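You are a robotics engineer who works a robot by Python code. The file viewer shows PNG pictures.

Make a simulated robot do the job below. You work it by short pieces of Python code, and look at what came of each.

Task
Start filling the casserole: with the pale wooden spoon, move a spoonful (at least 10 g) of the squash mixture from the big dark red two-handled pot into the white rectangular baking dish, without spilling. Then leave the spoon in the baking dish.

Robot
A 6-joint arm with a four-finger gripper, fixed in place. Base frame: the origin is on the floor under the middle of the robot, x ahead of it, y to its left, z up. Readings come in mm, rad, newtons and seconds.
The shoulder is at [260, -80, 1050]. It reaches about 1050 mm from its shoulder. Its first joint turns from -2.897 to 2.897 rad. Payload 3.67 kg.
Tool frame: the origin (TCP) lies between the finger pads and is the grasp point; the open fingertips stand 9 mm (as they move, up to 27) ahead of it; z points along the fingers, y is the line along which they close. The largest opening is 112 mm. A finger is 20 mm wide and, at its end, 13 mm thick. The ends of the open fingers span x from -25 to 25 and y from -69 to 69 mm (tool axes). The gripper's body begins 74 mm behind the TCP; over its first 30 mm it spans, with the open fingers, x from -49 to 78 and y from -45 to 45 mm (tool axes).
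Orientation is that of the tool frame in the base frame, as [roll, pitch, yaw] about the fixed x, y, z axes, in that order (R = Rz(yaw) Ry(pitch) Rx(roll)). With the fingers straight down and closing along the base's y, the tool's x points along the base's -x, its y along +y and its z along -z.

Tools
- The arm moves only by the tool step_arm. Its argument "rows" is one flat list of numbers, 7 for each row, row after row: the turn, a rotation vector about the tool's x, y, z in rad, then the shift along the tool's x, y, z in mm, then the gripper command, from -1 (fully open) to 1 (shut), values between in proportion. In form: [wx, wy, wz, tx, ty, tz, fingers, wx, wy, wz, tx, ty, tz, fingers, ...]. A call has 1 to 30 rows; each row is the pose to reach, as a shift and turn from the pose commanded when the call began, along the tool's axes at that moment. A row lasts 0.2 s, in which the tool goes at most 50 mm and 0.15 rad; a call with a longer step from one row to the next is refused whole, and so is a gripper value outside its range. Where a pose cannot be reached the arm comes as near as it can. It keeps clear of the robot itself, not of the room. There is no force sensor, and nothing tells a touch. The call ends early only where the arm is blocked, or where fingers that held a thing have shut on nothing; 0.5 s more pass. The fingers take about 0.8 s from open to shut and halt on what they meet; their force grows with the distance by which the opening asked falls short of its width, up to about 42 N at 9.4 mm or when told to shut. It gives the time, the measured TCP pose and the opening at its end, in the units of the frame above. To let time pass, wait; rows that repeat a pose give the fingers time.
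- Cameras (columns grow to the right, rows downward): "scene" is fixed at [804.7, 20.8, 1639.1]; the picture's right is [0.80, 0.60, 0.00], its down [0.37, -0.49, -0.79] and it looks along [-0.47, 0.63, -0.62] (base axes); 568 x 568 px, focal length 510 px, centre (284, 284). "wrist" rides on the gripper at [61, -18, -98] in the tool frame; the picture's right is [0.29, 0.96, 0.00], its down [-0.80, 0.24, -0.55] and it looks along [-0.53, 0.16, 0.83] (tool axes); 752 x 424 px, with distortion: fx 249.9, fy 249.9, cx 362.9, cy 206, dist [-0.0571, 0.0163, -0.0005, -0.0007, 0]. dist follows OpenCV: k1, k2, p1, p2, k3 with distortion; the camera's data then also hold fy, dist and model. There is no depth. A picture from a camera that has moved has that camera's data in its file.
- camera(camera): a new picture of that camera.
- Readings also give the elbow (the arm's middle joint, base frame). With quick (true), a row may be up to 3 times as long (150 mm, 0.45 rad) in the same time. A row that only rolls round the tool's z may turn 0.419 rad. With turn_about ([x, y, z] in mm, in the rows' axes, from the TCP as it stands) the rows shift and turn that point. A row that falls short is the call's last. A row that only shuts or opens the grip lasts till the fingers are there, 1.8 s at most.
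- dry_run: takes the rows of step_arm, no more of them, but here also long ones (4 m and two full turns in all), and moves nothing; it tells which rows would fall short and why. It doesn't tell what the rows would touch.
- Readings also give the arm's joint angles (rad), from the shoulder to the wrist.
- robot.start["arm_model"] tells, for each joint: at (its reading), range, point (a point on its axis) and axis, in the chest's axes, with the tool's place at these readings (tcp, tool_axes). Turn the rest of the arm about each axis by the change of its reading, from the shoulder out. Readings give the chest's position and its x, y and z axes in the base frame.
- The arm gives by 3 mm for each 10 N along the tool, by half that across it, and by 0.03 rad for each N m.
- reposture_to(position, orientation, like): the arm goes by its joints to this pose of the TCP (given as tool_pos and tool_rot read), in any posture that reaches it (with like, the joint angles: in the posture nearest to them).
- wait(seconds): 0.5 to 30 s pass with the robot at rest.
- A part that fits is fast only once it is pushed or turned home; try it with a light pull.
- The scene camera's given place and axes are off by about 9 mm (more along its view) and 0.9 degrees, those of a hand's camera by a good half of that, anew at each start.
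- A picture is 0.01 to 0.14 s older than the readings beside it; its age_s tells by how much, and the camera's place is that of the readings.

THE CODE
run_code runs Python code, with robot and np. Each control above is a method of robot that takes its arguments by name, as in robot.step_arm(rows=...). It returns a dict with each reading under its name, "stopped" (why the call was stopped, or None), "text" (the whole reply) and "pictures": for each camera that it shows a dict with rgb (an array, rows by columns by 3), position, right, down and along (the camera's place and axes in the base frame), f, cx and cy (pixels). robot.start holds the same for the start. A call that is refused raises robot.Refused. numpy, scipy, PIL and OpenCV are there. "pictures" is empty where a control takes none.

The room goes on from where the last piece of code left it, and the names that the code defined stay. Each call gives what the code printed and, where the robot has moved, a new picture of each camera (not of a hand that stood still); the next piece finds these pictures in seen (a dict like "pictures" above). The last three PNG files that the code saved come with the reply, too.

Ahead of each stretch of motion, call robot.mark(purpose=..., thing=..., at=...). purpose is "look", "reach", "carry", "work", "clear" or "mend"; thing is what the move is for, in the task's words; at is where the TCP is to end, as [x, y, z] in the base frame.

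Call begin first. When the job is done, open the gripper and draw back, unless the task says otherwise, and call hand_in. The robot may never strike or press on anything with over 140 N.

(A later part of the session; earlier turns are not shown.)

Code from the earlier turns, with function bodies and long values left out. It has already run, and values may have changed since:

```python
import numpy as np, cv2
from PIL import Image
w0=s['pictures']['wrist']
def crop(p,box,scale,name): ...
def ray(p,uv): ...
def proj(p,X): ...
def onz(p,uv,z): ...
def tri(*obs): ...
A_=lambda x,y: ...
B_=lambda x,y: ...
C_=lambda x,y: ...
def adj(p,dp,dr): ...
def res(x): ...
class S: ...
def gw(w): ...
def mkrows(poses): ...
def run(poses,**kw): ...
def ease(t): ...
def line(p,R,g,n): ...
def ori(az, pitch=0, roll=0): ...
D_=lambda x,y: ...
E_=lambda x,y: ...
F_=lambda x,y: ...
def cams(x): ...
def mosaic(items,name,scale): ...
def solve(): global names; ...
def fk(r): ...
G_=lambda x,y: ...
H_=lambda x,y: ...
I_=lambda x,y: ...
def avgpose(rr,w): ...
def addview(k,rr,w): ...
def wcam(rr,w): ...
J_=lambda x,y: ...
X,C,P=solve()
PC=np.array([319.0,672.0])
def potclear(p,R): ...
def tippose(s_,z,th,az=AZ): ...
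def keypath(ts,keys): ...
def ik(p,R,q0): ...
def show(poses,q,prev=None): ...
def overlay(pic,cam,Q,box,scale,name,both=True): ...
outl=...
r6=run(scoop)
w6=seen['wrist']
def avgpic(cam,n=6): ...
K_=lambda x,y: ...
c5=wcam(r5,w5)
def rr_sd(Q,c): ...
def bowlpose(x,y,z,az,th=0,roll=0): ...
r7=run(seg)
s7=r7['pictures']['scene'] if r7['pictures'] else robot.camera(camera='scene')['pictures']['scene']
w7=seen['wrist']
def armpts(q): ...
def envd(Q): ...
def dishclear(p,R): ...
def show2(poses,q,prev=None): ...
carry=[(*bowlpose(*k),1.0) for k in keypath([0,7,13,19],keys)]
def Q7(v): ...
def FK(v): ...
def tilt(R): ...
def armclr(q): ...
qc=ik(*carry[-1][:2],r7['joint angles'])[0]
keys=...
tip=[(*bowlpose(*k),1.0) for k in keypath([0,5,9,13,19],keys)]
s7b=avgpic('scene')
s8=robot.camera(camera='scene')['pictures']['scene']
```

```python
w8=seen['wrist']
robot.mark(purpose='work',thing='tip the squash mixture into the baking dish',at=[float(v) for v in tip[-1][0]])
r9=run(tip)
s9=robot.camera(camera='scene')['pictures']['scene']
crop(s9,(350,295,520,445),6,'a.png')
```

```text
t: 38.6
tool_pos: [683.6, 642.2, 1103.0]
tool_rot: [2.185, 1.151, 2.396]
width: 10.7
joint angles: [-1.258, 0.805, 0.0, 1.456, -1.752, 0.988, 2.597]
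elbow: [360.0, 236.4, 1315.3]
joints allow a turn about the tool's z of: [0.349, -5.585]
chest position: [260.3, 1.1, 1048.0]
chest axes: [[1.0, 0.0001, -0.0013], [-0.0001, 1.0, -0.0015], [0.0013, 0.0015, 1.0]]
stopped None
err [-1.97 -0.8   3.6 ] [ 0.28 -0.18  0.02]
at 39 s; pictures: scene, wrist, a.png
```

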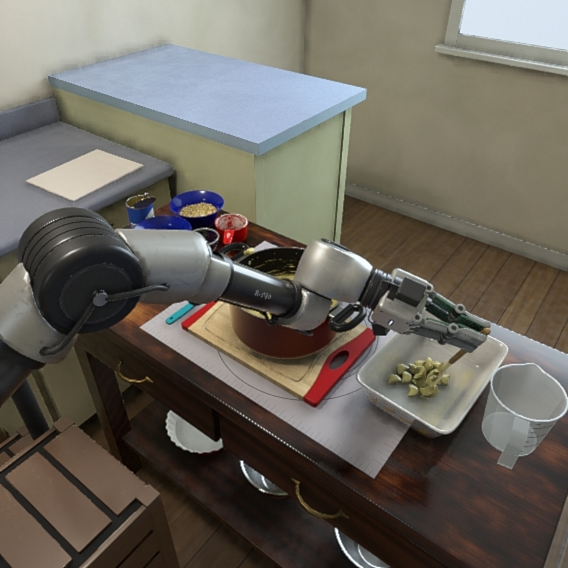

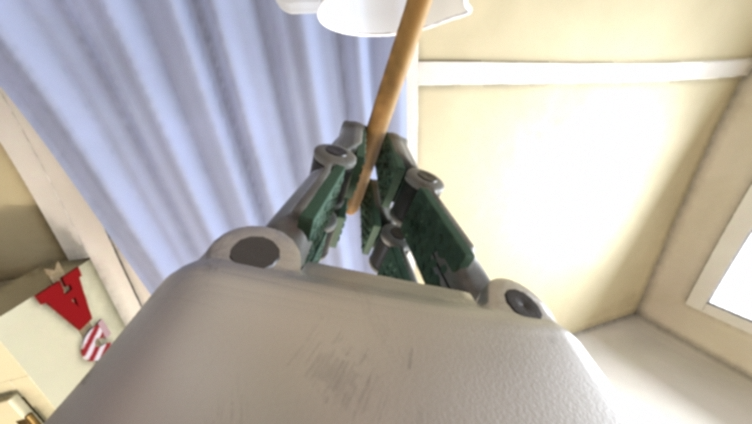

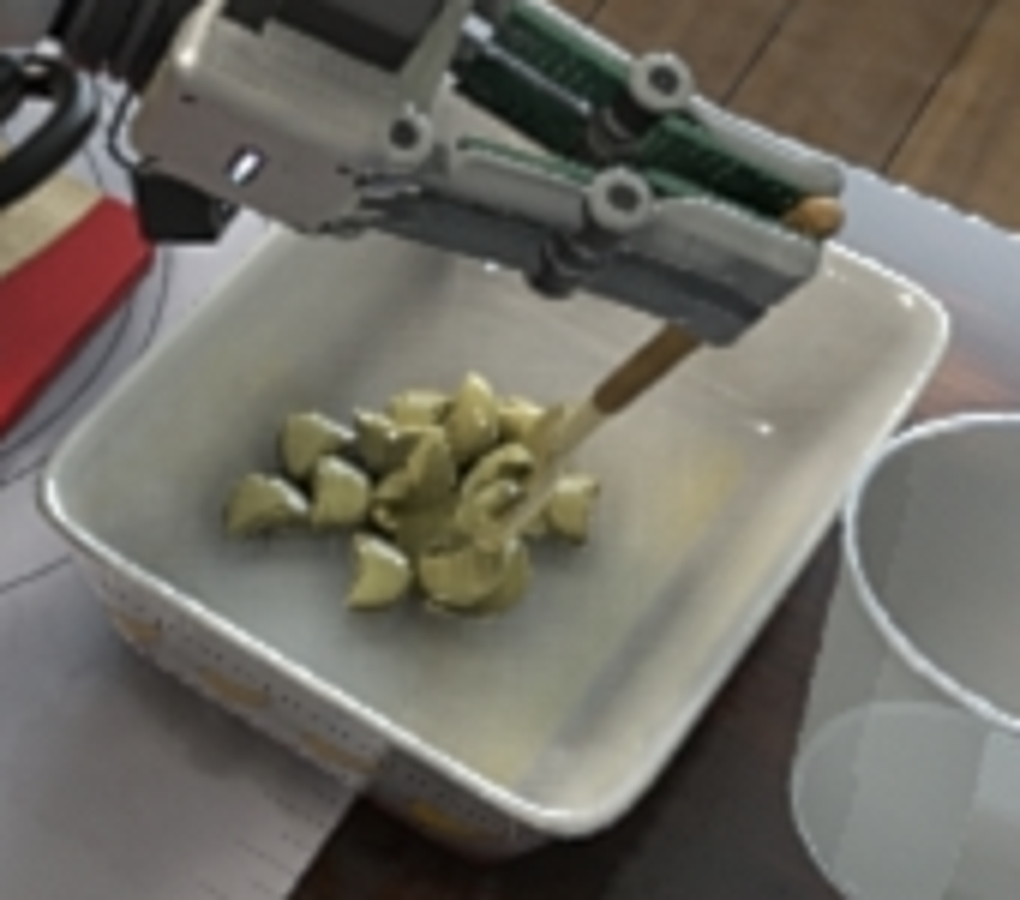

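```python
w9=seen['wrist'];p9,R9=avgpose(r9,w9)
s9b=avgpic('scene')
overlay(s9b,C['s'],p9+R9.apply(outl),(378,350,468,405),11,'a.png')
rgb=s9b['rgb'];m=((rgb[...,0]+rgb[...,1])/2-rgb[...,2])>0.28*(rgb[...,0]+rgb[...,1])/2
sub=m[355:400,385:452];d=np.linalg.norm(np.array([630,690,885])-C['s']['position'])
print('px',sub.sum(),'mm2',sub.sum()*(d*0.93/509.7)**2)
crop(s7b,(210,232,280,285),14,'b.png')
crop(w0,(505,150,585,230),10,'c.png')
for z in(1000,1005,1010,1013):
    for uv in((246.0,252.3),(250.6,250.6)):
        Q=onz(C['s'],uv,z);print(z,Q,np.linalg.norm(Q[:2]-PC),np.degrees(np.arctan2(*(Q[:2]-PC)[::-1])))
```

```text
px 1247 mm2 4346.029547466993
1000 [ 186.89  702.76 1000.  ] 135.64293768975338 166.89221116371425
1000 [ 190.71  713.81 1000.  ] 134.92632442360448 161.94892569304477
1005 [ 191.66  697.48 1005.  ] 129.8631515155305 168.68272129142866
1005 [ 195.46  708.45 1005.  ] 128.80803030341468 163.56377331909093
1010 [ 196.43  692.21 1010.  ] 124.22191329747383 170.63791304377108
1010 [ 200.2   703.08 1010.  ] 122.80220224154168 165.33810171237818
1013 [ 199.3   689.04 1013.  ] 120.91176062762796 171.89773363970642
1013 [ 203.04  699.87 1013.  ] 119.2597708590397 166.48782664601814
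at 41 s; pictures: a.png, b.png, c.png
```

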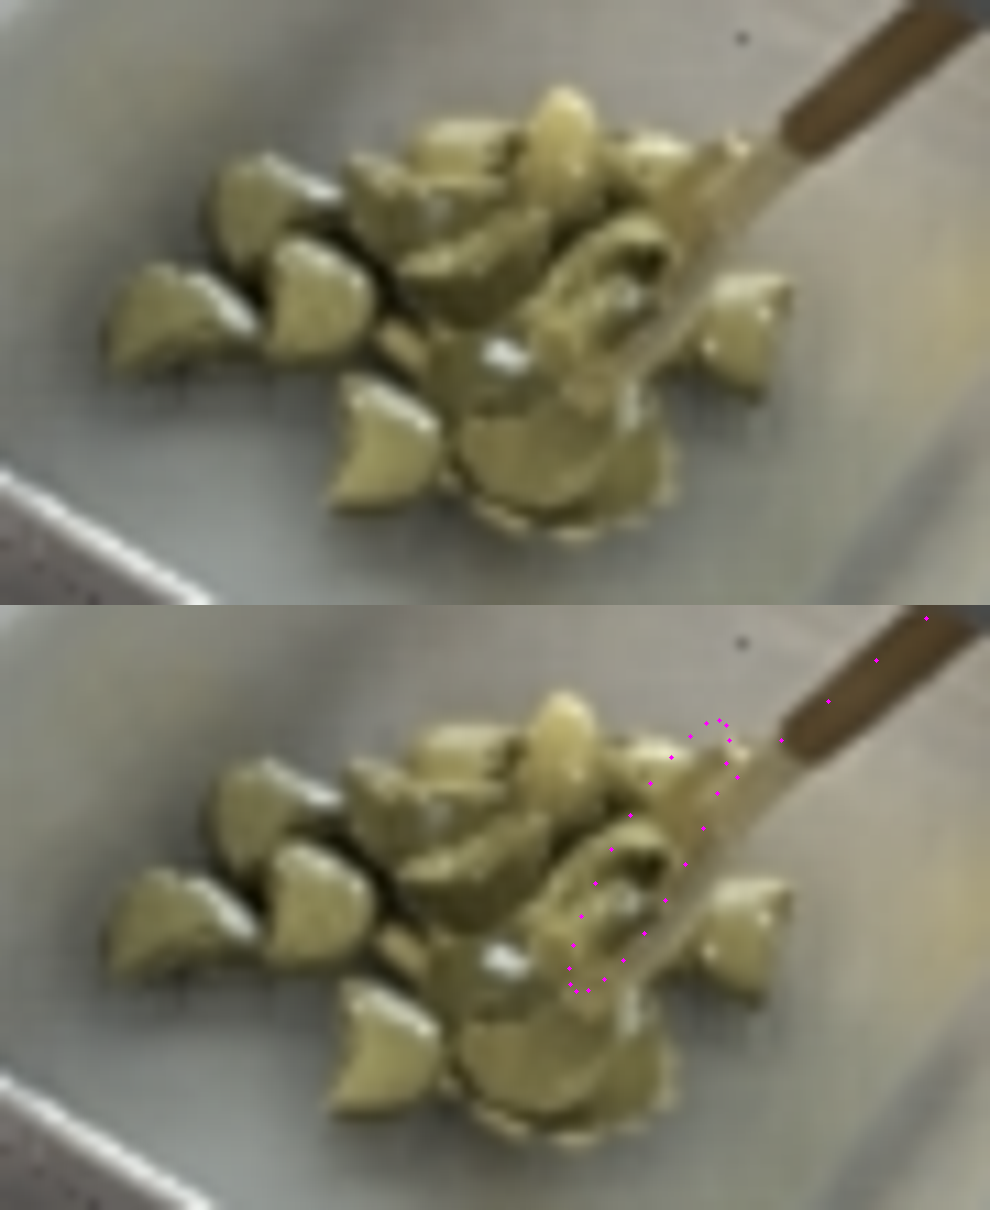

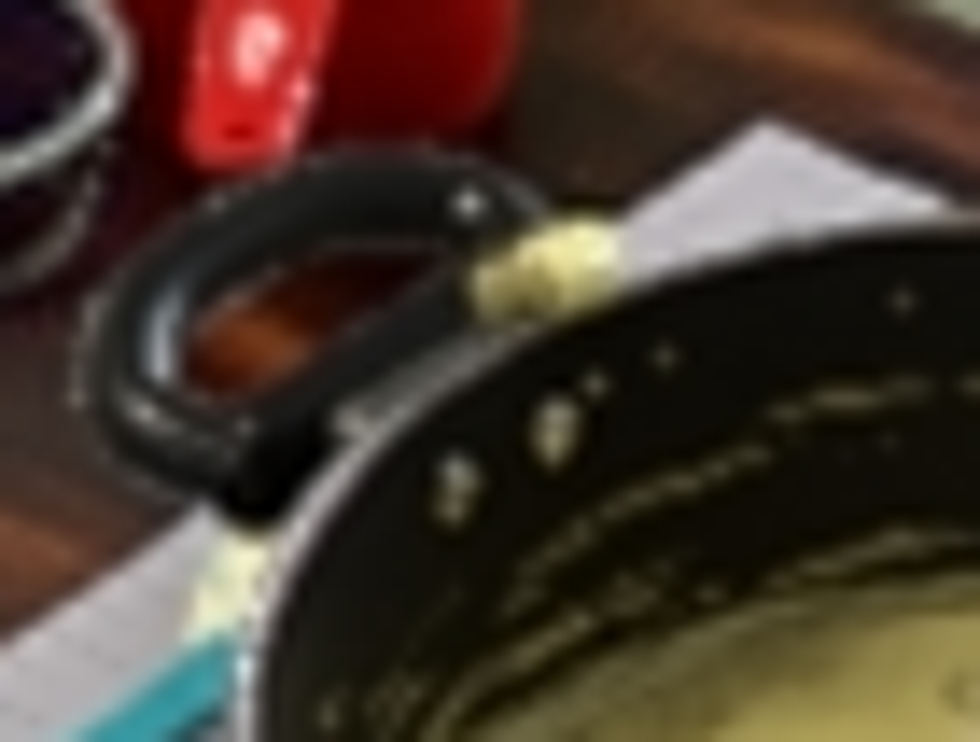

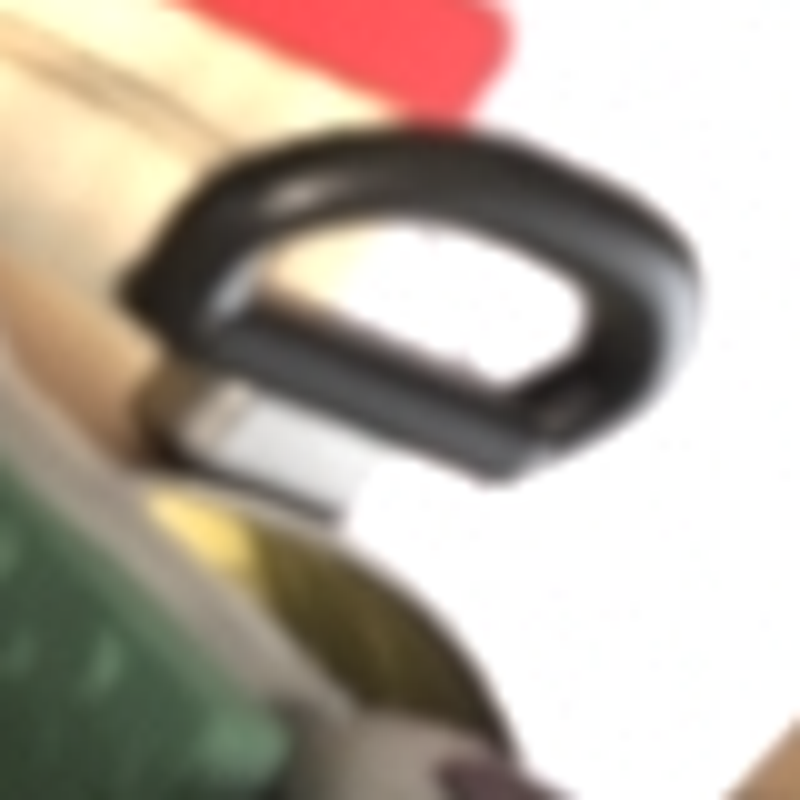

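```python
crop(w6,(395,110,535,225),8,'a.png')
crop(w7,(415,0,595,110),6,'b.png')
crop(s7b,(210,232,280,285),14,'d.png')
crop(s8,(318,292,378,340),16,'c.png')
```

```text
at 41 s; pictures: b.png, d.png, c.png
```

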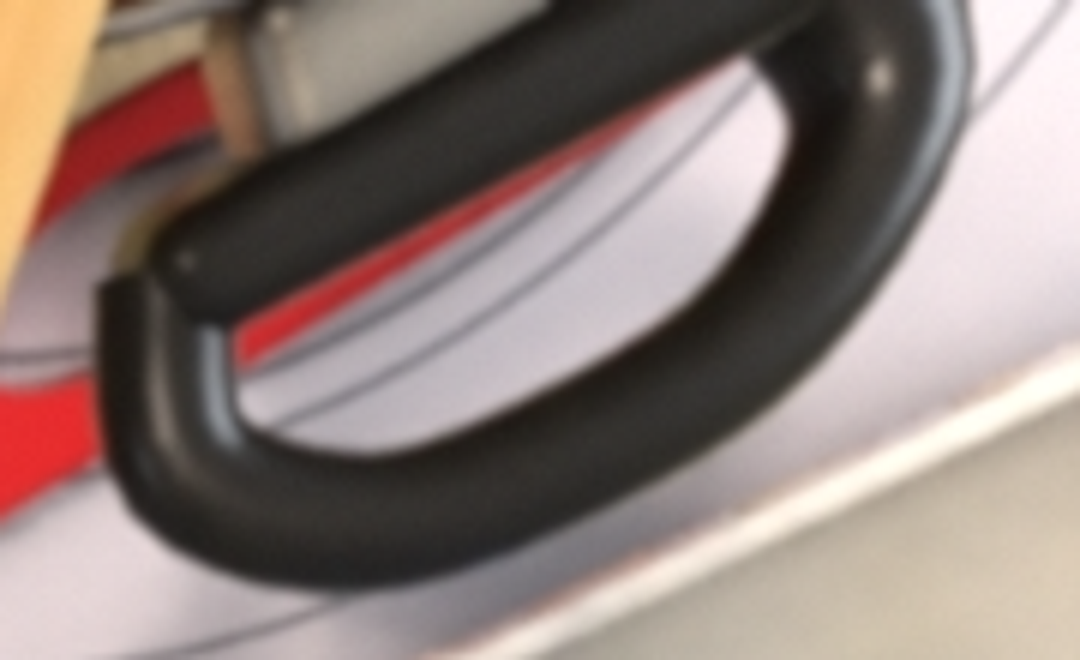

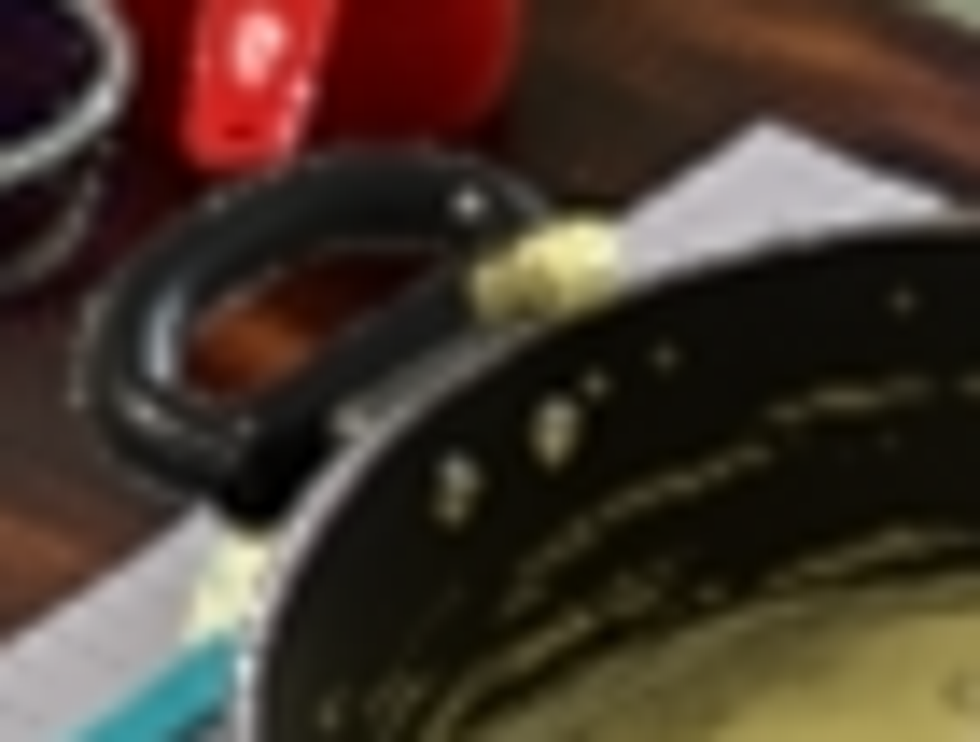

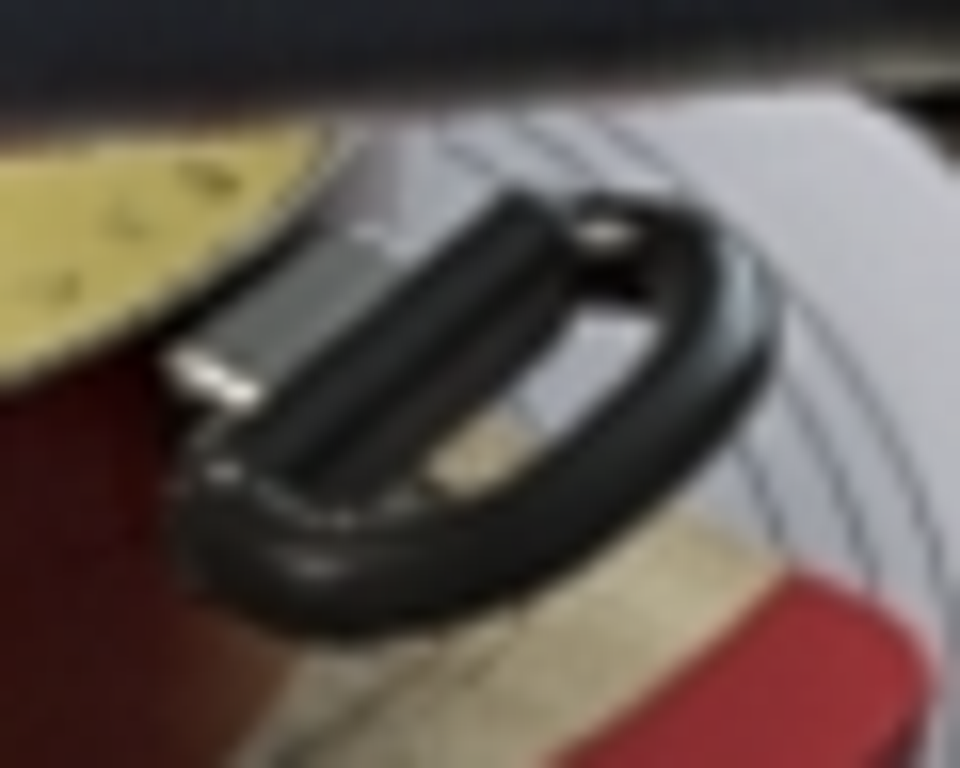

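View /workdir/runs/start0/a.png

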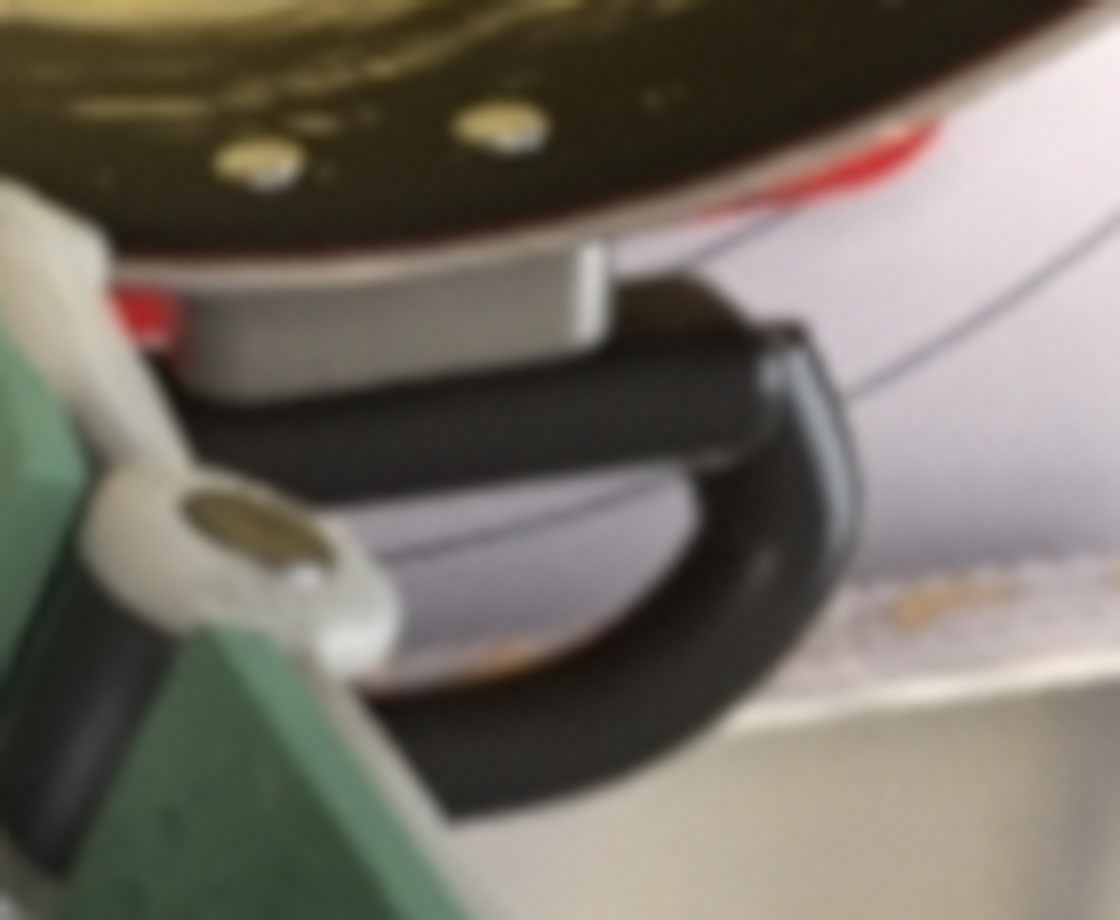

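```python
c6=wcam(r6,w6);c7=wcam(r7,w7)
L6=lambda x,y:(395+x/8-.5,110+y/8-.5);L7=lambda x,y:(415+x/6-.5,y/6-.5);L8=lambda x,y:(318+x/16-.5,292+y/16-.5);LS=lambda x,y:(210+x/14-.5,232+y/14-.5);L0=lambda x,y:(505+x/10-.5,150+y/10-.5)
def pr(n,cam,uv): print('%-22s'%n,[tuple((onz(cam,uv,z)[:2]-PC).round(1).tolist()) for z in(990,995,1000,1005,1010)])
pr('w6 bracket +y outer',c6,L6(580,345));pr('s bracket +y outer',C['s'],L8(400,262))
pr('w6 bracket -y outer',c6,L6(225,403));pr('w7 bracket -y outer',c7,L7(310,137));pr('s bracket -y outer',C['s'],L8(262,385))
pr('s bracket -y inner',C['s'],L8(187,345));pr('s bracket +y inner',C['s'],L8(330,226))
pr('w6 bar outer top',c6,L6(500,482));pr('w7 bar outer top',c7,L7(480,192));pr('w5 bar outer top',c5,K_(400,115));pr('w2 bar outer',C['w2'],H_(600,1032));pr('s bar inner top',C['s'],L8(440,235))
pr('w6 rim outer',c6,L6(400,275));pr('w6 rim inner',c6,L6(400,250))
pr('w6 loop outer',c6,L6(470,822));pr('w7 loop outer',c7,L7(600,500));pr('w5 loop outer',c5,K_(370,285));pr('s loop inner',C['s'],L8(530,450));pr('s loop outer',C['s'],L8(610,545));pr('w7 loop inner',c7,L7(560,380))
pr('far s bar outer',C['s'],LS(390,330));pr('far w0 bar inner',C['w0'],L0(330,420));pr('far s loop outer',C['s'],LS(230,190));pr('far w0 loop inner',C['w0'],L0(450,230))
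pr('far w0 bracket +y',C['w0'],L0(375,445));pr('far w0 bracket -y',C['w0'],L0(235,385));pr('far w0 bar +y end',C['w0'],L0(505,480))
for q in((470,285),(500,315),(560,305),(618,270),(610,225),(560,222),(510,250)): pr('lump outline',C['s'],LS(*q))
```

```text
w6 bracket +y outer    [(137.7, 9.3), (135.2, 7.6), (132.8, 5.8), (130.3, 4.1), (127.9, 2.4)]
s bracket +y outer     [(127.5, 12.6), (130.2, 7.5), (132.9, 2.5), (135.6, -2.6), (138.4, -7.6)]
w6 bracket -y outer    [(136.0, -24.9), (133.6, -25.6), (131.2, -26.4), (128.8, -27.2), (126.4, -28.0)]
w7 bracket -y outer    [(132.7, -23.9), (132.0, -25.5), (131.4, -27.0), (130.7, -28.6), (130.0, -30.2)]
s bracket -y outer     [(126.2, -16.2), (128.9, -21.0), (131.6, -25.8), (134.3, -30.7), (137.1, -35.5)]
s bracket -y inner     [(115.2, -15.6), (118.0, -20.5), (120.8, -25.3), (123.6, -30.1), (126.4, -35.0)]
s bracket +y inner     [(117.2, 13.1), (120.0, 8.0), (122.8, 2.9), (125.6, -2.1), (128.4, -7.2)]
w6 bar outer top       [(150.7, 1.3), (147.9, -0.2), (145.1, -1.7), (142.2, -3.2), (139.4, -4.7)]
w7 bar outer top       [(146.9, -9.8), (145.8, -11.8), (144.8, -13.7), (143.7, -15.7), (142.6, -17.6)]
w5 bar outer top       [(154.5, -9.1), (150.4, -9.8), (146.3, -10.5), (142.2, -11.2), (138.1, -11.9)]
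w2 bar outer           [(170.5, 48.6), (159.6, 28.9), (148.7, 9.2), (137.8, -10.5), (126.9, -30.2)]
s bar inner top        [(128.7, 19.7), (131.4, 14.6), (134.1, 9.5), (136.8, 4.4), (139.5, -0.7)]
w6 rim outer           [(126.8, -7.4), (124.6, -8.7), (122.5, -9.9), (120.3, -11.2), (118.1, -12.5)]
w6 rim inner           [(124.3, -7.3), (122.2, -8.5), (120.1, -9.8), (118.1, -11.1), (116.0, -12.3)]
w6 loop outer          [(192.4, -3.0), (188.5, -4.4), (184.5, -5.8), (180.5, -7.2), (176.5, -8.6)]
w7 loop outer          [(184.4, -6.5), (182.4, -8.5), (180.3, -10.6), (178.3, -12.6), (176.3, -14.6)]
w5 loop outer          [(198.3, -7.0), (193.0, -7.8), (187.6, -8.6), (182.2, -9.3), (176.9, -10.1)]
s loop inner           [(157.5, -6.6), (159.9, -11.5), (162.4, -16.4), (164.9, -21.3), (167.4, -26.2)]
s loop outer           [(173.3, -14.9), (175.7, -19.8), (178.0, -24.6), (180.4, -29.5), (182.8, -34.3)]
w7 loop inner          [(169.3, -7.2), (167.7, -9.3), (166.0, -11.3), (164.4, -13.3), (162.7, -15.3)]
far s bar outer        [(-149.9, 21.7), (-145.1, 16.6), (-140.2, 11.5), (-135.4, 6.3), (-130.6, 1.2)]
far w0 bar inner       [(-130.3, 17.0), (-131.9, 12.1), (-133.5, 7.3), (-135.2, 2.4), (-136.8, -2.5)]
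far s loop outer       [(-196.0, 35.4), (-190.9, 30.1), (-185.7, 24.9), (-180.5, 19.7), (-175.3, 14.4)]
far w0 loop inner      [(-163.1, 13.0), (-164.2, 8.2), (-165.3, 3.4), (-166.4, -1.4), (-167.5, -6.2)]
far w0 bracket +y      [(-128.7, 27.1), (-130.3, 22.0), (-131.9, 17.0), (-133.6, 12.0), (-135.2, 7.0)]
far w0 bracket -y      [(-131.1, -1.7), (-132.7, -6.2), (-134.3, -10.8), (-135.9, -15.4), (-137.5, -20.0)]
far w0 bar +y end      [(-129.5, 52.1), (-131.1, 46.7), (-132.8, 41.2), (-134.4, 35.8), (-136.0, 30.4)]
lump outline           [(-147.9, 38.7), (-143.1, 33.4), (-138.3, 28.2), (-133.5, 22.9), (-128.6, 17.6)]
lump outline           [(-138.8, 35.3), (-134.1, 30.1), (-129.3, 24.8), (-124.6, 19.6), (-119.8, 14.4)]
lump outline           [(-133.1, 43.1), (-128.3, 37.8), (-123.6, 32.6), (-118.9, 27.3), (-114.2, 22.0)]
lump outline           [(-131.9, 56.1), (-127.2, 50.7), (-122.5, 45.3), (-117.8, 39.9), (-113.1, 34.5)]
lump outline           [(-141.0, 65.0), (-136.2, 59.5), (-131.4, 54.1), (-126.7, 48.6), (-121.9, 43.1)]
lump outline           [(-147.9, 60.8), (-143.1, 55.3), (-138.2, 49.9), (-133.4, 44.5), (-128.6, 39.1)]
lump outline           [(-149.2, 49.9), (-144.3, 44.6), (-139.5, 39.2), (-134.7, 33.9), (-129.9, 28.5)]
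at 41 s; pictures: none, as the robot has not moved
```

```python
for az in(85,95,105,115):
  for th in(0,10,20):
    for ro in(30,50,70):
        p,R=bowlpose(165,705,1025,az,th,ro)
        q,c=ik(p,R,[-1.6,.5,0,1.5,ro/50,1.2,2.6])
        print(az,th,ro,p.round(),q,'%.1f'%c,armclr(q).round(),np.round(potclear(p,R)))
```

```text
85 0 30 [ 159.  524. 1040.] [-1.64  0.52  0.    1.47  0.58  1.13  3.05] 0.0 [228. 181.  72.] [  16.   33.   64. 1007.]
85 0 50 [ 163.  524. 1036.] [-1.5   0.59  0.    1.48  0.94  1.25  2.76] 0.0 [180. 126.  38.] [  20.   35.   46. 1004.]
85 0 70 [ 166.  524. 1031.] [-1.4   0.7   0.    1.49  1.23  1.44  2.53] 0.0 [108.  59.   1.] [  26.   37.   19. 1003.]
85 10 30 [ 159.  530. 1071.] [-1.63  0.59  0.    1.27  0.55  1.39  3.21] 0.0 [252. 206.  93.] [  16.   35.   78. 1010.]
85 10 50 [ 164.  529. 1067.] [-1.5   0.62  0.    1.34  0.89  1.42  2.99] 0.0 [209. 150.  62.] [  20.   37.   64. 1005.]
85 10 70 [ 167.  527. 1062.] [-1.4   0.69  0.    1.41  1.2   1.52  2.79] 0.0 [140.  81.  24.] [  26.   39.   31. 1002.]
85 20 30 [ 160.  540. 1101.] [-1.62  0.7   0.    1.02  0.57  1.67  3.36] 0.0 [273. 226. 114.] [  16.   38.   92. 1007.]
85 20 50 [ 165.  539. 1097.] [-1.5   0.68  0.    1.16  0.88  1.61  3.21] 0.0 [234. 173.  85.] [  19.   40.   82. 1004.]
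85 20 70 [ 167.  536. 1092.] [-1.41  0.7   0.    1.3   1.19  1.61  3.04] 0.0 [169. 103.  48.] [  26.   42.   48. 1001.]
95 0 30 [ 190.  526. 1040.] [-1.59  0.58  0.    1.38  0.55  1.27  2.88] 0.0 [222. 178.  62.] [  16.   27.   44. 1007.]
95 0 50 [ 195.  526. 1036.] [-1.46  0.67  0.    1.34  0.86  1.44  2.68] 0.0 [178. 122.  30.] [  18.   29.   36. 1004.]
95 0 70 [ 198.  527. 1031.] [-1.37  0.79  0.    1.3   1.13  1.63  2.55] 0.0 [108.  51. -11.] [  24.   31.   22. 1003.]
95 10 30 [ 190.  531. 1071.] [-1.6   0.65  0.    1.17  0.51  1.53  3.05] 0.0 [248. 206.  88.] [  16.   31.   61. 1010.]
95 10 50 [ 194.  531. 1067.] [-1.47  0.71  0.    1.18  0.82  1.61  2.91] 0.0 [208. 150.  58.] [  18.   32.   53. 1005.]
95 10 70 [ 197.  530. 1062.] [-1.38  0.79  0.    1.22  1.11  1.72  2.8 ] 0.0 [140.  76.  18.] [  24.   34.   44. 1002.]
95 20 30 [ 189.  542. 1101.] [-1.6   0.77  0.    0.9   0.52  1.81  3.22] 0.0 [270. 226. 112.] [  16.   34.   76. 1007.]
95 20 50 [ 194.  541. 1097.] [-1.48  0.78  0.    0.98  0.83  1.8   3.15] 0.0 [233. 173.  84.] [  18.   36.   74. 1004.]
95 20 70 [ 197.  539. 1092.] [-1.39  0.81  0.    1.1   1.12  1.81  3.05] 0.0 [170. 101.  47.] [  24.   38.   62. 1001.]
105 0 30 [ 221.  533. 1040.] [-1.55  0.65  0.    1.26  0.51  1.41  2.73] 0.0 [219. 178.  58.] [  15.   19.   30. 1007.]
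105 0 50 [ 225.  534. 1036.] [-1.44  0.77  0.    1.16  0.79  1.62  2.62] 0.0 [177. 121.  28.] [  16.   20.   17. 1004.]
105 0 70 [ 228.  535. 1031.] [-1.36  0.9   0.    1.08  1.04  1.83  2.57] 0.0 [109.  45. -12.] [  21.   22.    8. 1003.]
105 10 30 [ 219.  538. 1071.] [-1.57  0.73  0.    1.05  0.46  1.67  2.9 ] 0.0 [246. 206.  87.] [  16.   26.   42. 1010.]
105 10 50 [ 224.  539. 1067.] [-1.45  0.82  0.    0.99  0.76  1.8   2.84] 0.0 [206. 150.  58.] [  16.   27.   42. 1005.]
105 10 70 [ 227.  539. 1062.] [-1.37  0.91  0.    0.98  1.05  1.92  2.82] 0.0 [141.  73.  18.] [  21.   29.   31. 1002.]
105 20 30 [ 217.  549. 1101.] [-1.59  0.87  0.    0.73  0.46  1.97  3.08] 0.0 [267. 226. 112.] [  16.   31.   63. 1007.]
105 20 50 [ 222.  548. 1097.] [-1.47  0.91  0.    0.74  0.78  2.01  3.1 ] 0.0 [231. 173.  84.] [  17.   32.   63. 1004.]
105 20 70 [ 225.  547. 1092.] [-1.38  0.94  0.    0.84  1.08  2.03  3.09] 0.0 [171.  99.  47.] [  21.   33.   56. 1001.]
115 0 30 [ 250.  545. 1040.] [-1.52  0.73  0.    1.11  0.46  1.56  2.59] 0.0 [217. 178.  58.] [  14.   13.    6. 1007.]
115 0 50 [ 254.  547. 1036.] [-1.42  0.89  0.    0.93  0.72  1.83  2.56] 0.0 [175. 120.  28.] [  14.   12.   12. 1004.]
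115 0 70 [ 257.  549. 1031.] [-1.35  1.05  0.    0.78  1.    2.05  2.62] 0.0 [109.  43. -12.] [  18.   12.    1. 1003.]
115 10 30 [ 248.  550. 1071.] [-1.55  0.82  0.    0.88  0.4   1.82  2.76] 0.0 [243. 206.  87.] [  16.   23.   29. 1010.]
115 10 50 [ 252.  552. 1067.] [-1.45  0.96  0.    0.72  0.71  2.02  2.79] 0.0 [205. 150.  58.] [  15.   23.   28. 1005.]
115 10 70 [ 255.  552. 1062.] [-1.37  1.07  0.    0.65  1.04  2.16  2.88] 0.0 [142.  73.  18.] [  18.   24.   30. 1002.]
115 20 30 [ 243.  560. 1101.] [-1.58  1.    0.    0.47  0.41  2.16  2.95] 0.0 [252. 226. 112.] [  17.   28.   56. 1007.]
115 20 50 [ 248.  561. 1097.] [-1.47  1.12  0.    0.32  0.81  2.29  3.13] 0.0 [212. 173.  84.] [  16.   28.   54. 1004.]
115 20 70 [ 251.  560. 1092.] [-1.38  1.14  0.    0.42  1.14  2.28  3.22] 0.0 [173.  99.  47.] [  18.   30.   55. 1001.]
at 41 s; pictures: none, as the robot has not moved
```

```python
keys=np.array([[648,696,930,138,66,-54],[658,702,958,142,71,-57]])
up=[(*bowlpose(*k),1.0) for k in keypath([0,4],keys)]
q=show2(up,r9['joint angles'])
robot.mark(purpose='work',thing='tip the squash mixture into the baking dish',at=[float(v) for v in up[-1][0]])
r10=run(up)
s10=avgpic('scene',4)
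crop(s10,(350,295,520,445),6,'a.png')
```

```text
[ 686.  646. 1105.] b [650. 697. 934.] tilt 77 step 6 0.023 pot 156 dish [ 49.  58.  97. 903.] arm 73 63 64 q [-1.25  0.81  0.    1.45 -1.77  0.98  2.58] 0.0
[ 687.  652. 1116.] b [653. 699. 944.] tilt 78 step 13 0.051 pot 159 dish [ 50.  60. 107. 912.] arm 79 69 72 q [-1.25  0.8   0.    1.45 -1.82  0.95  2.57] 0.0
[ 687.  658. 1127.] b [656. 701. 954.] tilt 79 step 13 0.051 pot 163 dish [ 51.  63. 116. 922.] arm 86 76 80 q [-1.24  0.79  0.    1.45 -1.86  0.93  2.56] 0.0
[ 688.  660. 1132.] b [658. 702. 958.] tilt 80 step 6 0.023 pot 165 dish [ 51.  65. 121. 926.] arm 89 79 84 q [-1.23  0.78  0.    1.45 -1.89  0.92  2.56] 0.0
t: 41.8
tool_pos: [685.9, 658.9, 1134.3]
tool_rot: [2.137, 1.24, 2.473]
width: 10.7
joint angles: [-1.234, 0.775, 0.0, 1.457, -1.892, 0.923, 2.559]
elbow: [368.1, 226.9, 1325.1]
joints allow a turn about the tool's z of: [0.349, -5.411]
chest position: [260.3, 1.1, 1048.0]
chest axes: [[1.0, 0.0, -0.0014], [0.0, 1.0, -0.0015], [0.0014, 0.0015, 1.0]]
stopped None
err [-1.68 -1.21  2.27] [ 0.11 -0.15  0.22]
at 42 s; pictures: scene, wrist, a.png
```

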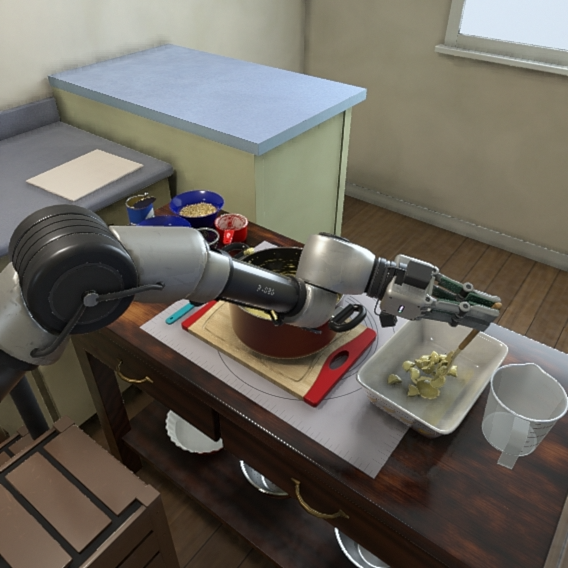

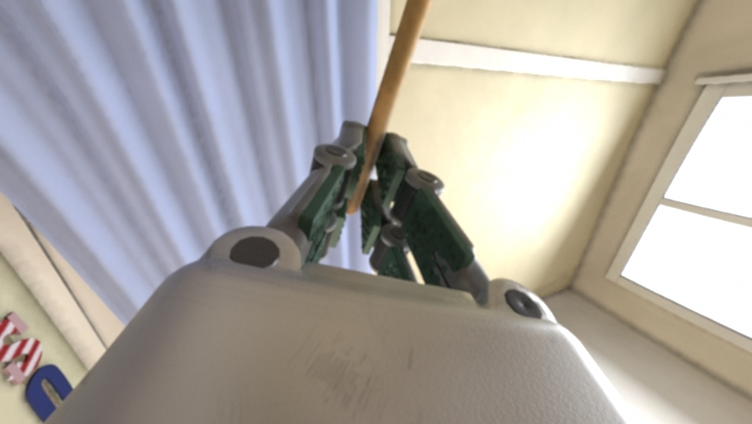

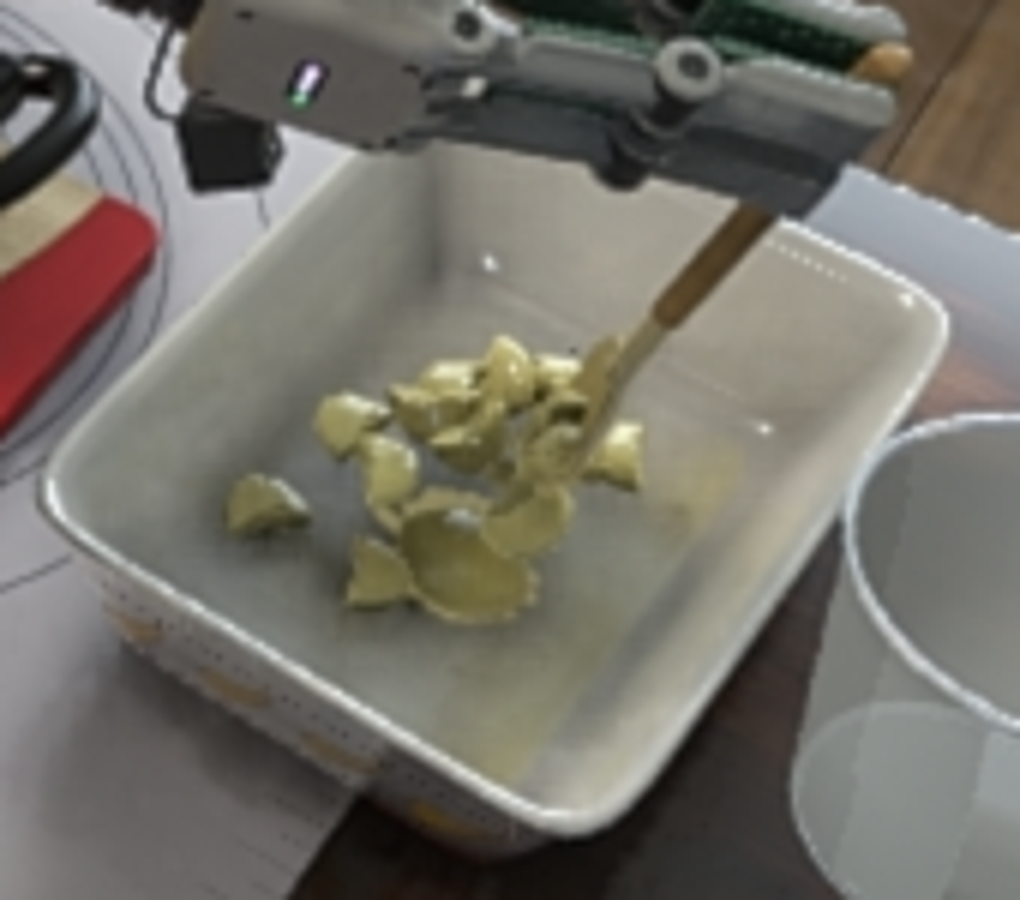

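```python
w10=seen['wrist']
s10b=avgpic('scene',6)
def stack(items,name,scale):
    ims=[]
    for p,box in items:
        im=Image.fromarray(np.asarray(p['rgb']).astype(np.uint8)).crop(box);ims.append(np.array(im.resize((im.width*scale,im.height*scale),Image.BICUBIC)))
    Image.fromarray(np.vstack(ims)).save(name)
bx=(382,338,468,406)
mosaic([(s9b,bx),(s10,bx),(s10b,bx)],'a.png',6)
crop(s10b,bx,12,'b.png')
```

```text
at 42 s; pictures: a.png, b.png
```

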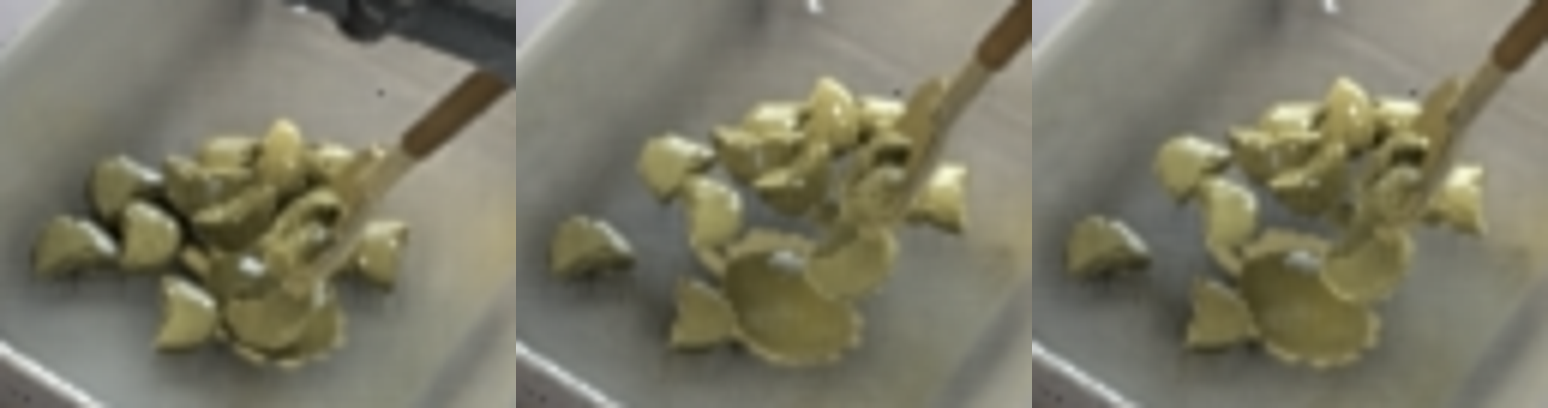

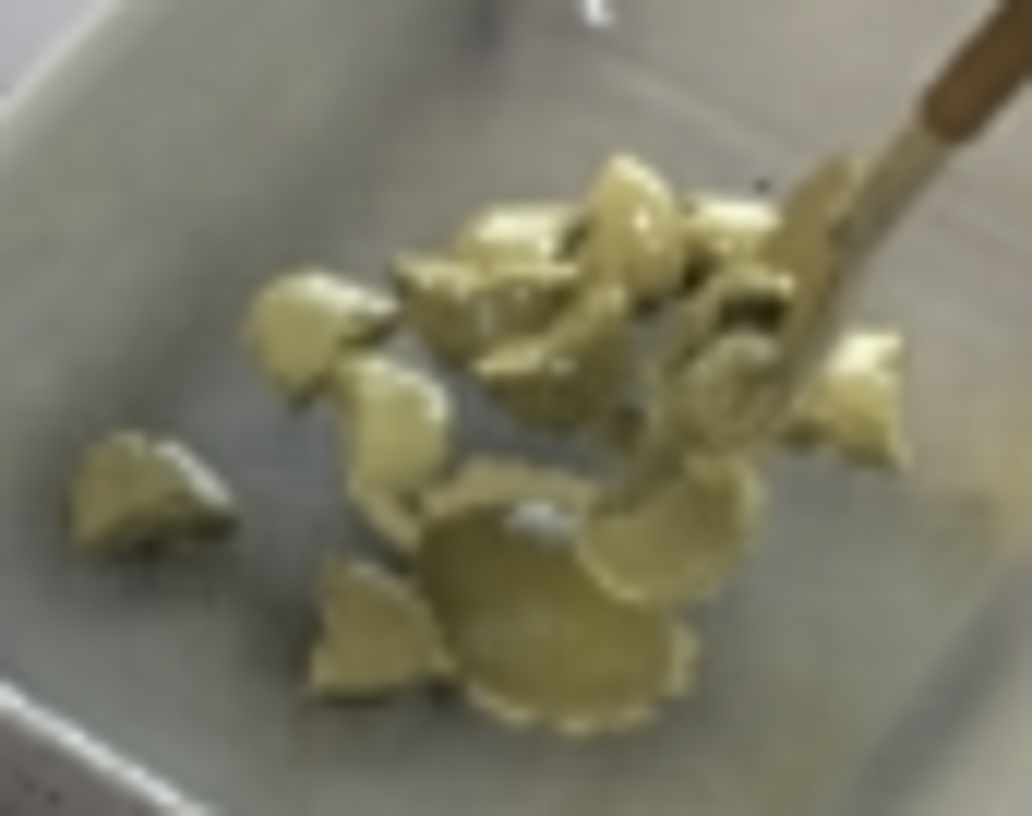

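```python
zs=[995,935,1000,935,1000,935,995,985]
shake=[(*bowlpose(662,704,z,146,75,-59),1.0) for z in zs]
q=show2(shake[:2],r10['joint angles'])
robot.mark(purpose='work',thing='shake the squash mixture off the spoon into the baking dish',at=[float(v) for v in shake[-1][0]])
r11=run(shake,quick=True)
s11=avgpic('scene',4)
crop(s11,(350,295,520,445),6,'a.png')
```

```text
[ 684.  671. 1172.] b [662. 704. 995.] tilt 82 step 41 0.125 pot 181 dish [ 63.  94. 158. 963.] arm 119 109 116 q [-1.21  0.74  0.    1.45 -1.99  0.85  2.52] 0.0
[ 684.  671. 1112.] b [662. 704. 935.] tilt 82 step 60 0.000 pot 152 dish [ 36.  51.  99. 903.] arm 81 70 58 q [-1.2   0.8   0.    1.49 -2.08  0.89  2.65] 0.0
t: 44.2
tool_pos: [683.8, 669.5, 1165.1]
tool_rot: [2.098, 1.308, 2.536]
width: 10.7
joint angles: [-1.211, 0.737, 0.0, 1.464, -2.007, 0.853, 2.541]
elbow: [372.8, 215.9, 1337.9]
joints allow a turn about the tool's z of: [0.349, -5.411]
chest position: [260.3, 1.2, 1048.0]
chest axes: [[1.0, 0.0, -0.0014], [0.0, 1.0, -0.0016], [0.0014, 0.0016, 1.0]]
stopped None
err [-0.69 -1.06  3.21] [ 0.2  -0.07  0.07]
at 44 s; pictures: scene, wrist, a.png
```

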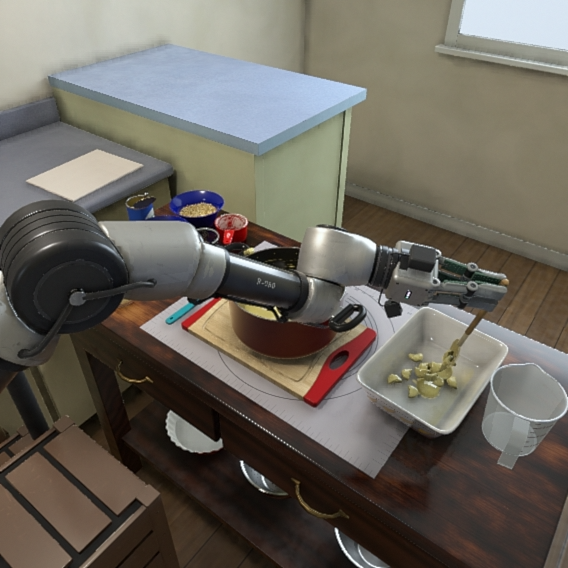

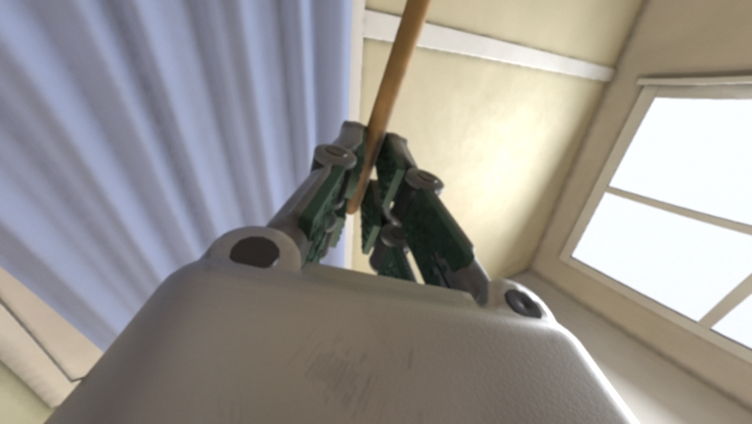

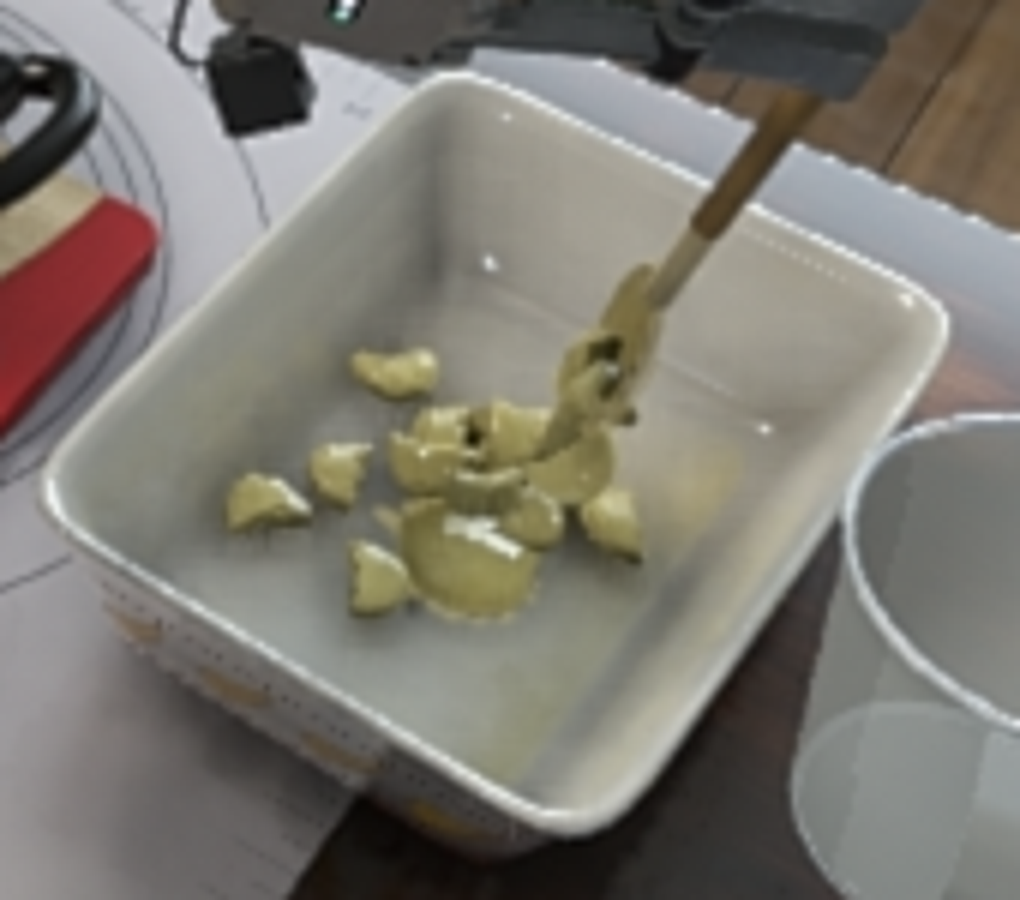

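```python
keys=np.array([[662,704,985,146,75,-59],[650,702,990,122,52,-42],[636,700,1000,104,27,-27],[622,700,1012,93,4,-14]])
unt=[(*bowlpose(*k),1.0) for k in keypath([0,5,9,15],keys)]
q=show2(unt,r11['joint angles'])
t_=robot.dry_run(rows=mkrows(unt))['text'];print(t_)
assert t_.startswith('every')
robot.mark(purpose='mend',thing='level the spoon to fetch the chunk left on the pot rim',at=[float(v) for v in unt[-1][0]])
r12=run(unt)
s12=avgpic('scene',4)
crop(s12,(350,280,520,445),6,'a.png')
```

```text
[ 686.  667. 1161.] b [661. 704. 985.] tilt 81 step 4 0.058 pot 177 dish [ 60.  86. 148. 953.] arm 109 99 108 q [-1.23  0.76  0.    1.44 -1.93  0.88  2.51] 0.0
[ 690.  658. 1159.] b [659. 704. 986.] tilt 78 step 10 0.147 pot 185 dish [ 64.  86. 150. 954.] arm 103 93 113 q [-1.26  0.79  0.    1.36 -1.73  0.96  2.43] 0.0
[ 694.  644. 1155.] b [656. 703. 987.] tilt 74 step 15 0.199 pot 185 dish [ 69.  86. 153. 956.] arm 104 94 122 q [-1.29  0.84  0.    1.23 -1.5   1.08  2.35] 0.0
[ 695.  627. 1148.] b [653. 702. 989.] tilt 68 step 18 0.212 pot 178 dish [ 74.  86. 156. 959.] arm 115 105 130 q [-1.3   0.9   0.    1.07 -1.29  1.22  2.3 ] 0.0
[ 693.  611. 1141.] b [650. 702. 990.] tilt 63 step 18 0.188 pot 174 dish [ 77.  87. 159. 962.] arm 130 120 135 q [-1.31  0.95  0.    0.93 -1.14  1.34  2.29] 0.0
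[ 690.  594. 1132.] b [647. 701. 992.] tilt 57 step 19 0.177 pot 172 dish [ 81.  89. 150. 966.] arm 145 135 138 q [-1.3   0.98  0.    0.83 -1.01  1.44  2.31] 0.0
[ 683.  576. 1121.] b [643. 701. 995.] tilt 50 step 22 0.188 pot 170 dish [ 85.  91. 138. 971.] arm 161 151 140 q [-1.29  0.98  0.    0.77 -0.87  1.52  2.37] 0.0
[ 674.  561. 1108.] b [639. 700. 997.] tilt 43 step 22 0.175 pot 168 dish [ 83.  95. 126. 976.] arm 175 165 140 q [-1.28  0.96  0.    0.79 -0.75  1.54  2.47] 0.0
[ 666.  549. 1096.] b [ 636.  700. 1000.] tilt 37 step 18 0.141 pot 167 dish [ 82.  98. 116. 981.] arm 185 175 138 q [-1.27  0.92  0.    0.84 -0.64  1.53  2.55] 0.0
[ 658.  541. 1085.] b [ 633.  700. 1002.] tilt 32 step 16 0.120 pot 166 dish [ 81.  94. 108. 985.] arm 191 181 137 q [-1.25  0.88  0.    0.91 -0.55  1.48  2.63] 0.0
[ 650.  533. 1073.] b [ 630.  700. 1005.] tilt 27 step 16 0.120 pot 164 dish [ 81.  87.  99. 990.] arm 196 186 134 q [-1.24  0.83  0.    0.99 -0.47  1.42  2.69] 0.0
[ 641.  527. 1062.] b [ 627.  700. 1008.] tilt 22 step 15 0.110 pot 163 dish [ 82.  81.  90. 994.] arm 200 190 131 q [-1.22  0.78  0.    1.07 -0.39  1.35  2.75] 0.0
[ 634.  524. 1052.] b [ 624.  700. 1010.] tilt 18 step 13 0.090 pot 161 dish [ 83.  75.  83. 998.] arm 202 192 128 q [-1.21  0.75  0.    1.13 -0.33  1.27  2.78] 0.0
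[ 629.  522. 1045.] b [ 623.  700. 1011.] tilt 15 step 9 0.061 pot 160 dish [  83.   71.   78. 1000.] arm 203 193 126 q [-1.2   0.73  0.    1.18 -0.29  1.22  2.8 ] 0.0
[ 628.  521. 1042.] b [ 622.  700. 1012.] tilt 15 step 3 0.022 pot 159 dish [  83.   70.   76. 1001.] arm 203 193 125 q [-1.2   0.72  0.    1.2  -0.27  1.2   2.81] 0.0
every row is in reach
Traceback (most recent call last):
  File "code37", line 8, in <module>
    r12=run(unt)
  File "code4", line 14, in run
    r=robot.step_arm(rows=mkrows(poses),**kw)
Refused: row 3 steps farther than a row can; nothing moved
at 47 s; pictures: scene, wrist
```

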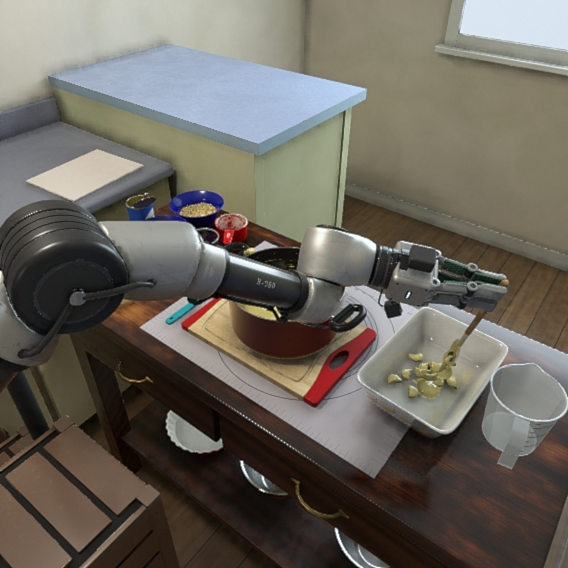

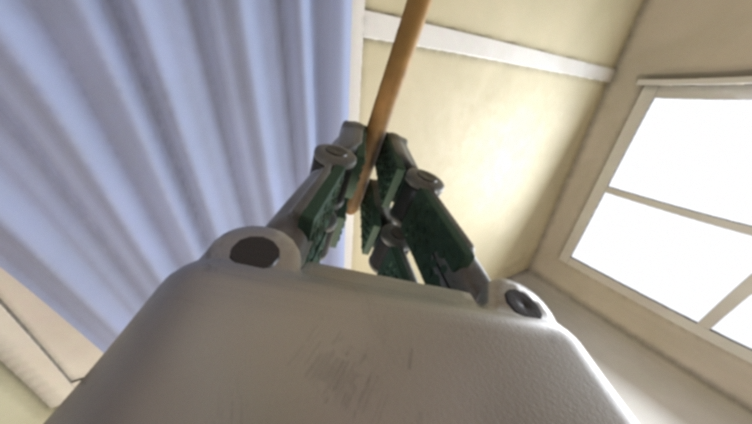

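```python
def maxstep(poses):
    L=[(S.p,S.R,S.g)]+list(poses)
    return max(np.linalg.norm(b[0]-a[0]) for a,b in zip(L,L[1:])),max((b[1]*a[1].inv()).magnitude() for a,b in zip(L,L[1:]))
s11b=seen['scene']
unt=[(*bowlpose(*k),1.0) for k in keypath([0,8,14,20],keys)];print(maxstep(unt))
r12=run(unt)
s12=avgpic('scene',4)
crop(s12,(350,280,520,445),6,'a.png')
```

```text
(np.float64(15.892703269891468), 0.13345031697011875)
t: 53.7
tool_pos: [628.1, 520.3, 1044.9]
tool_rot: [2.893, 0.076, 1.619]
width: 10.7
joint angles: [-1.203, 0.716, 0.0, 1.19, -0.274, 1.213, 2.81]
elbow: [372.6, 209.4, 1341.6]
joints allow a turn about the tool's z of: [0.175, -5.76]
chest position: [260.3, 1.0, 1048.0]
chest axes: [[1.0, 0.0, -0.0014], [0.0, 1.0, -0.0014], [0.0014, 0.0014, 1.0]]
stopped None
err [ 0.58 -0.88  2.77] [-0.34 -0.26 -0.22]
at 54 s; pictures: scene, wrist, a.png
```

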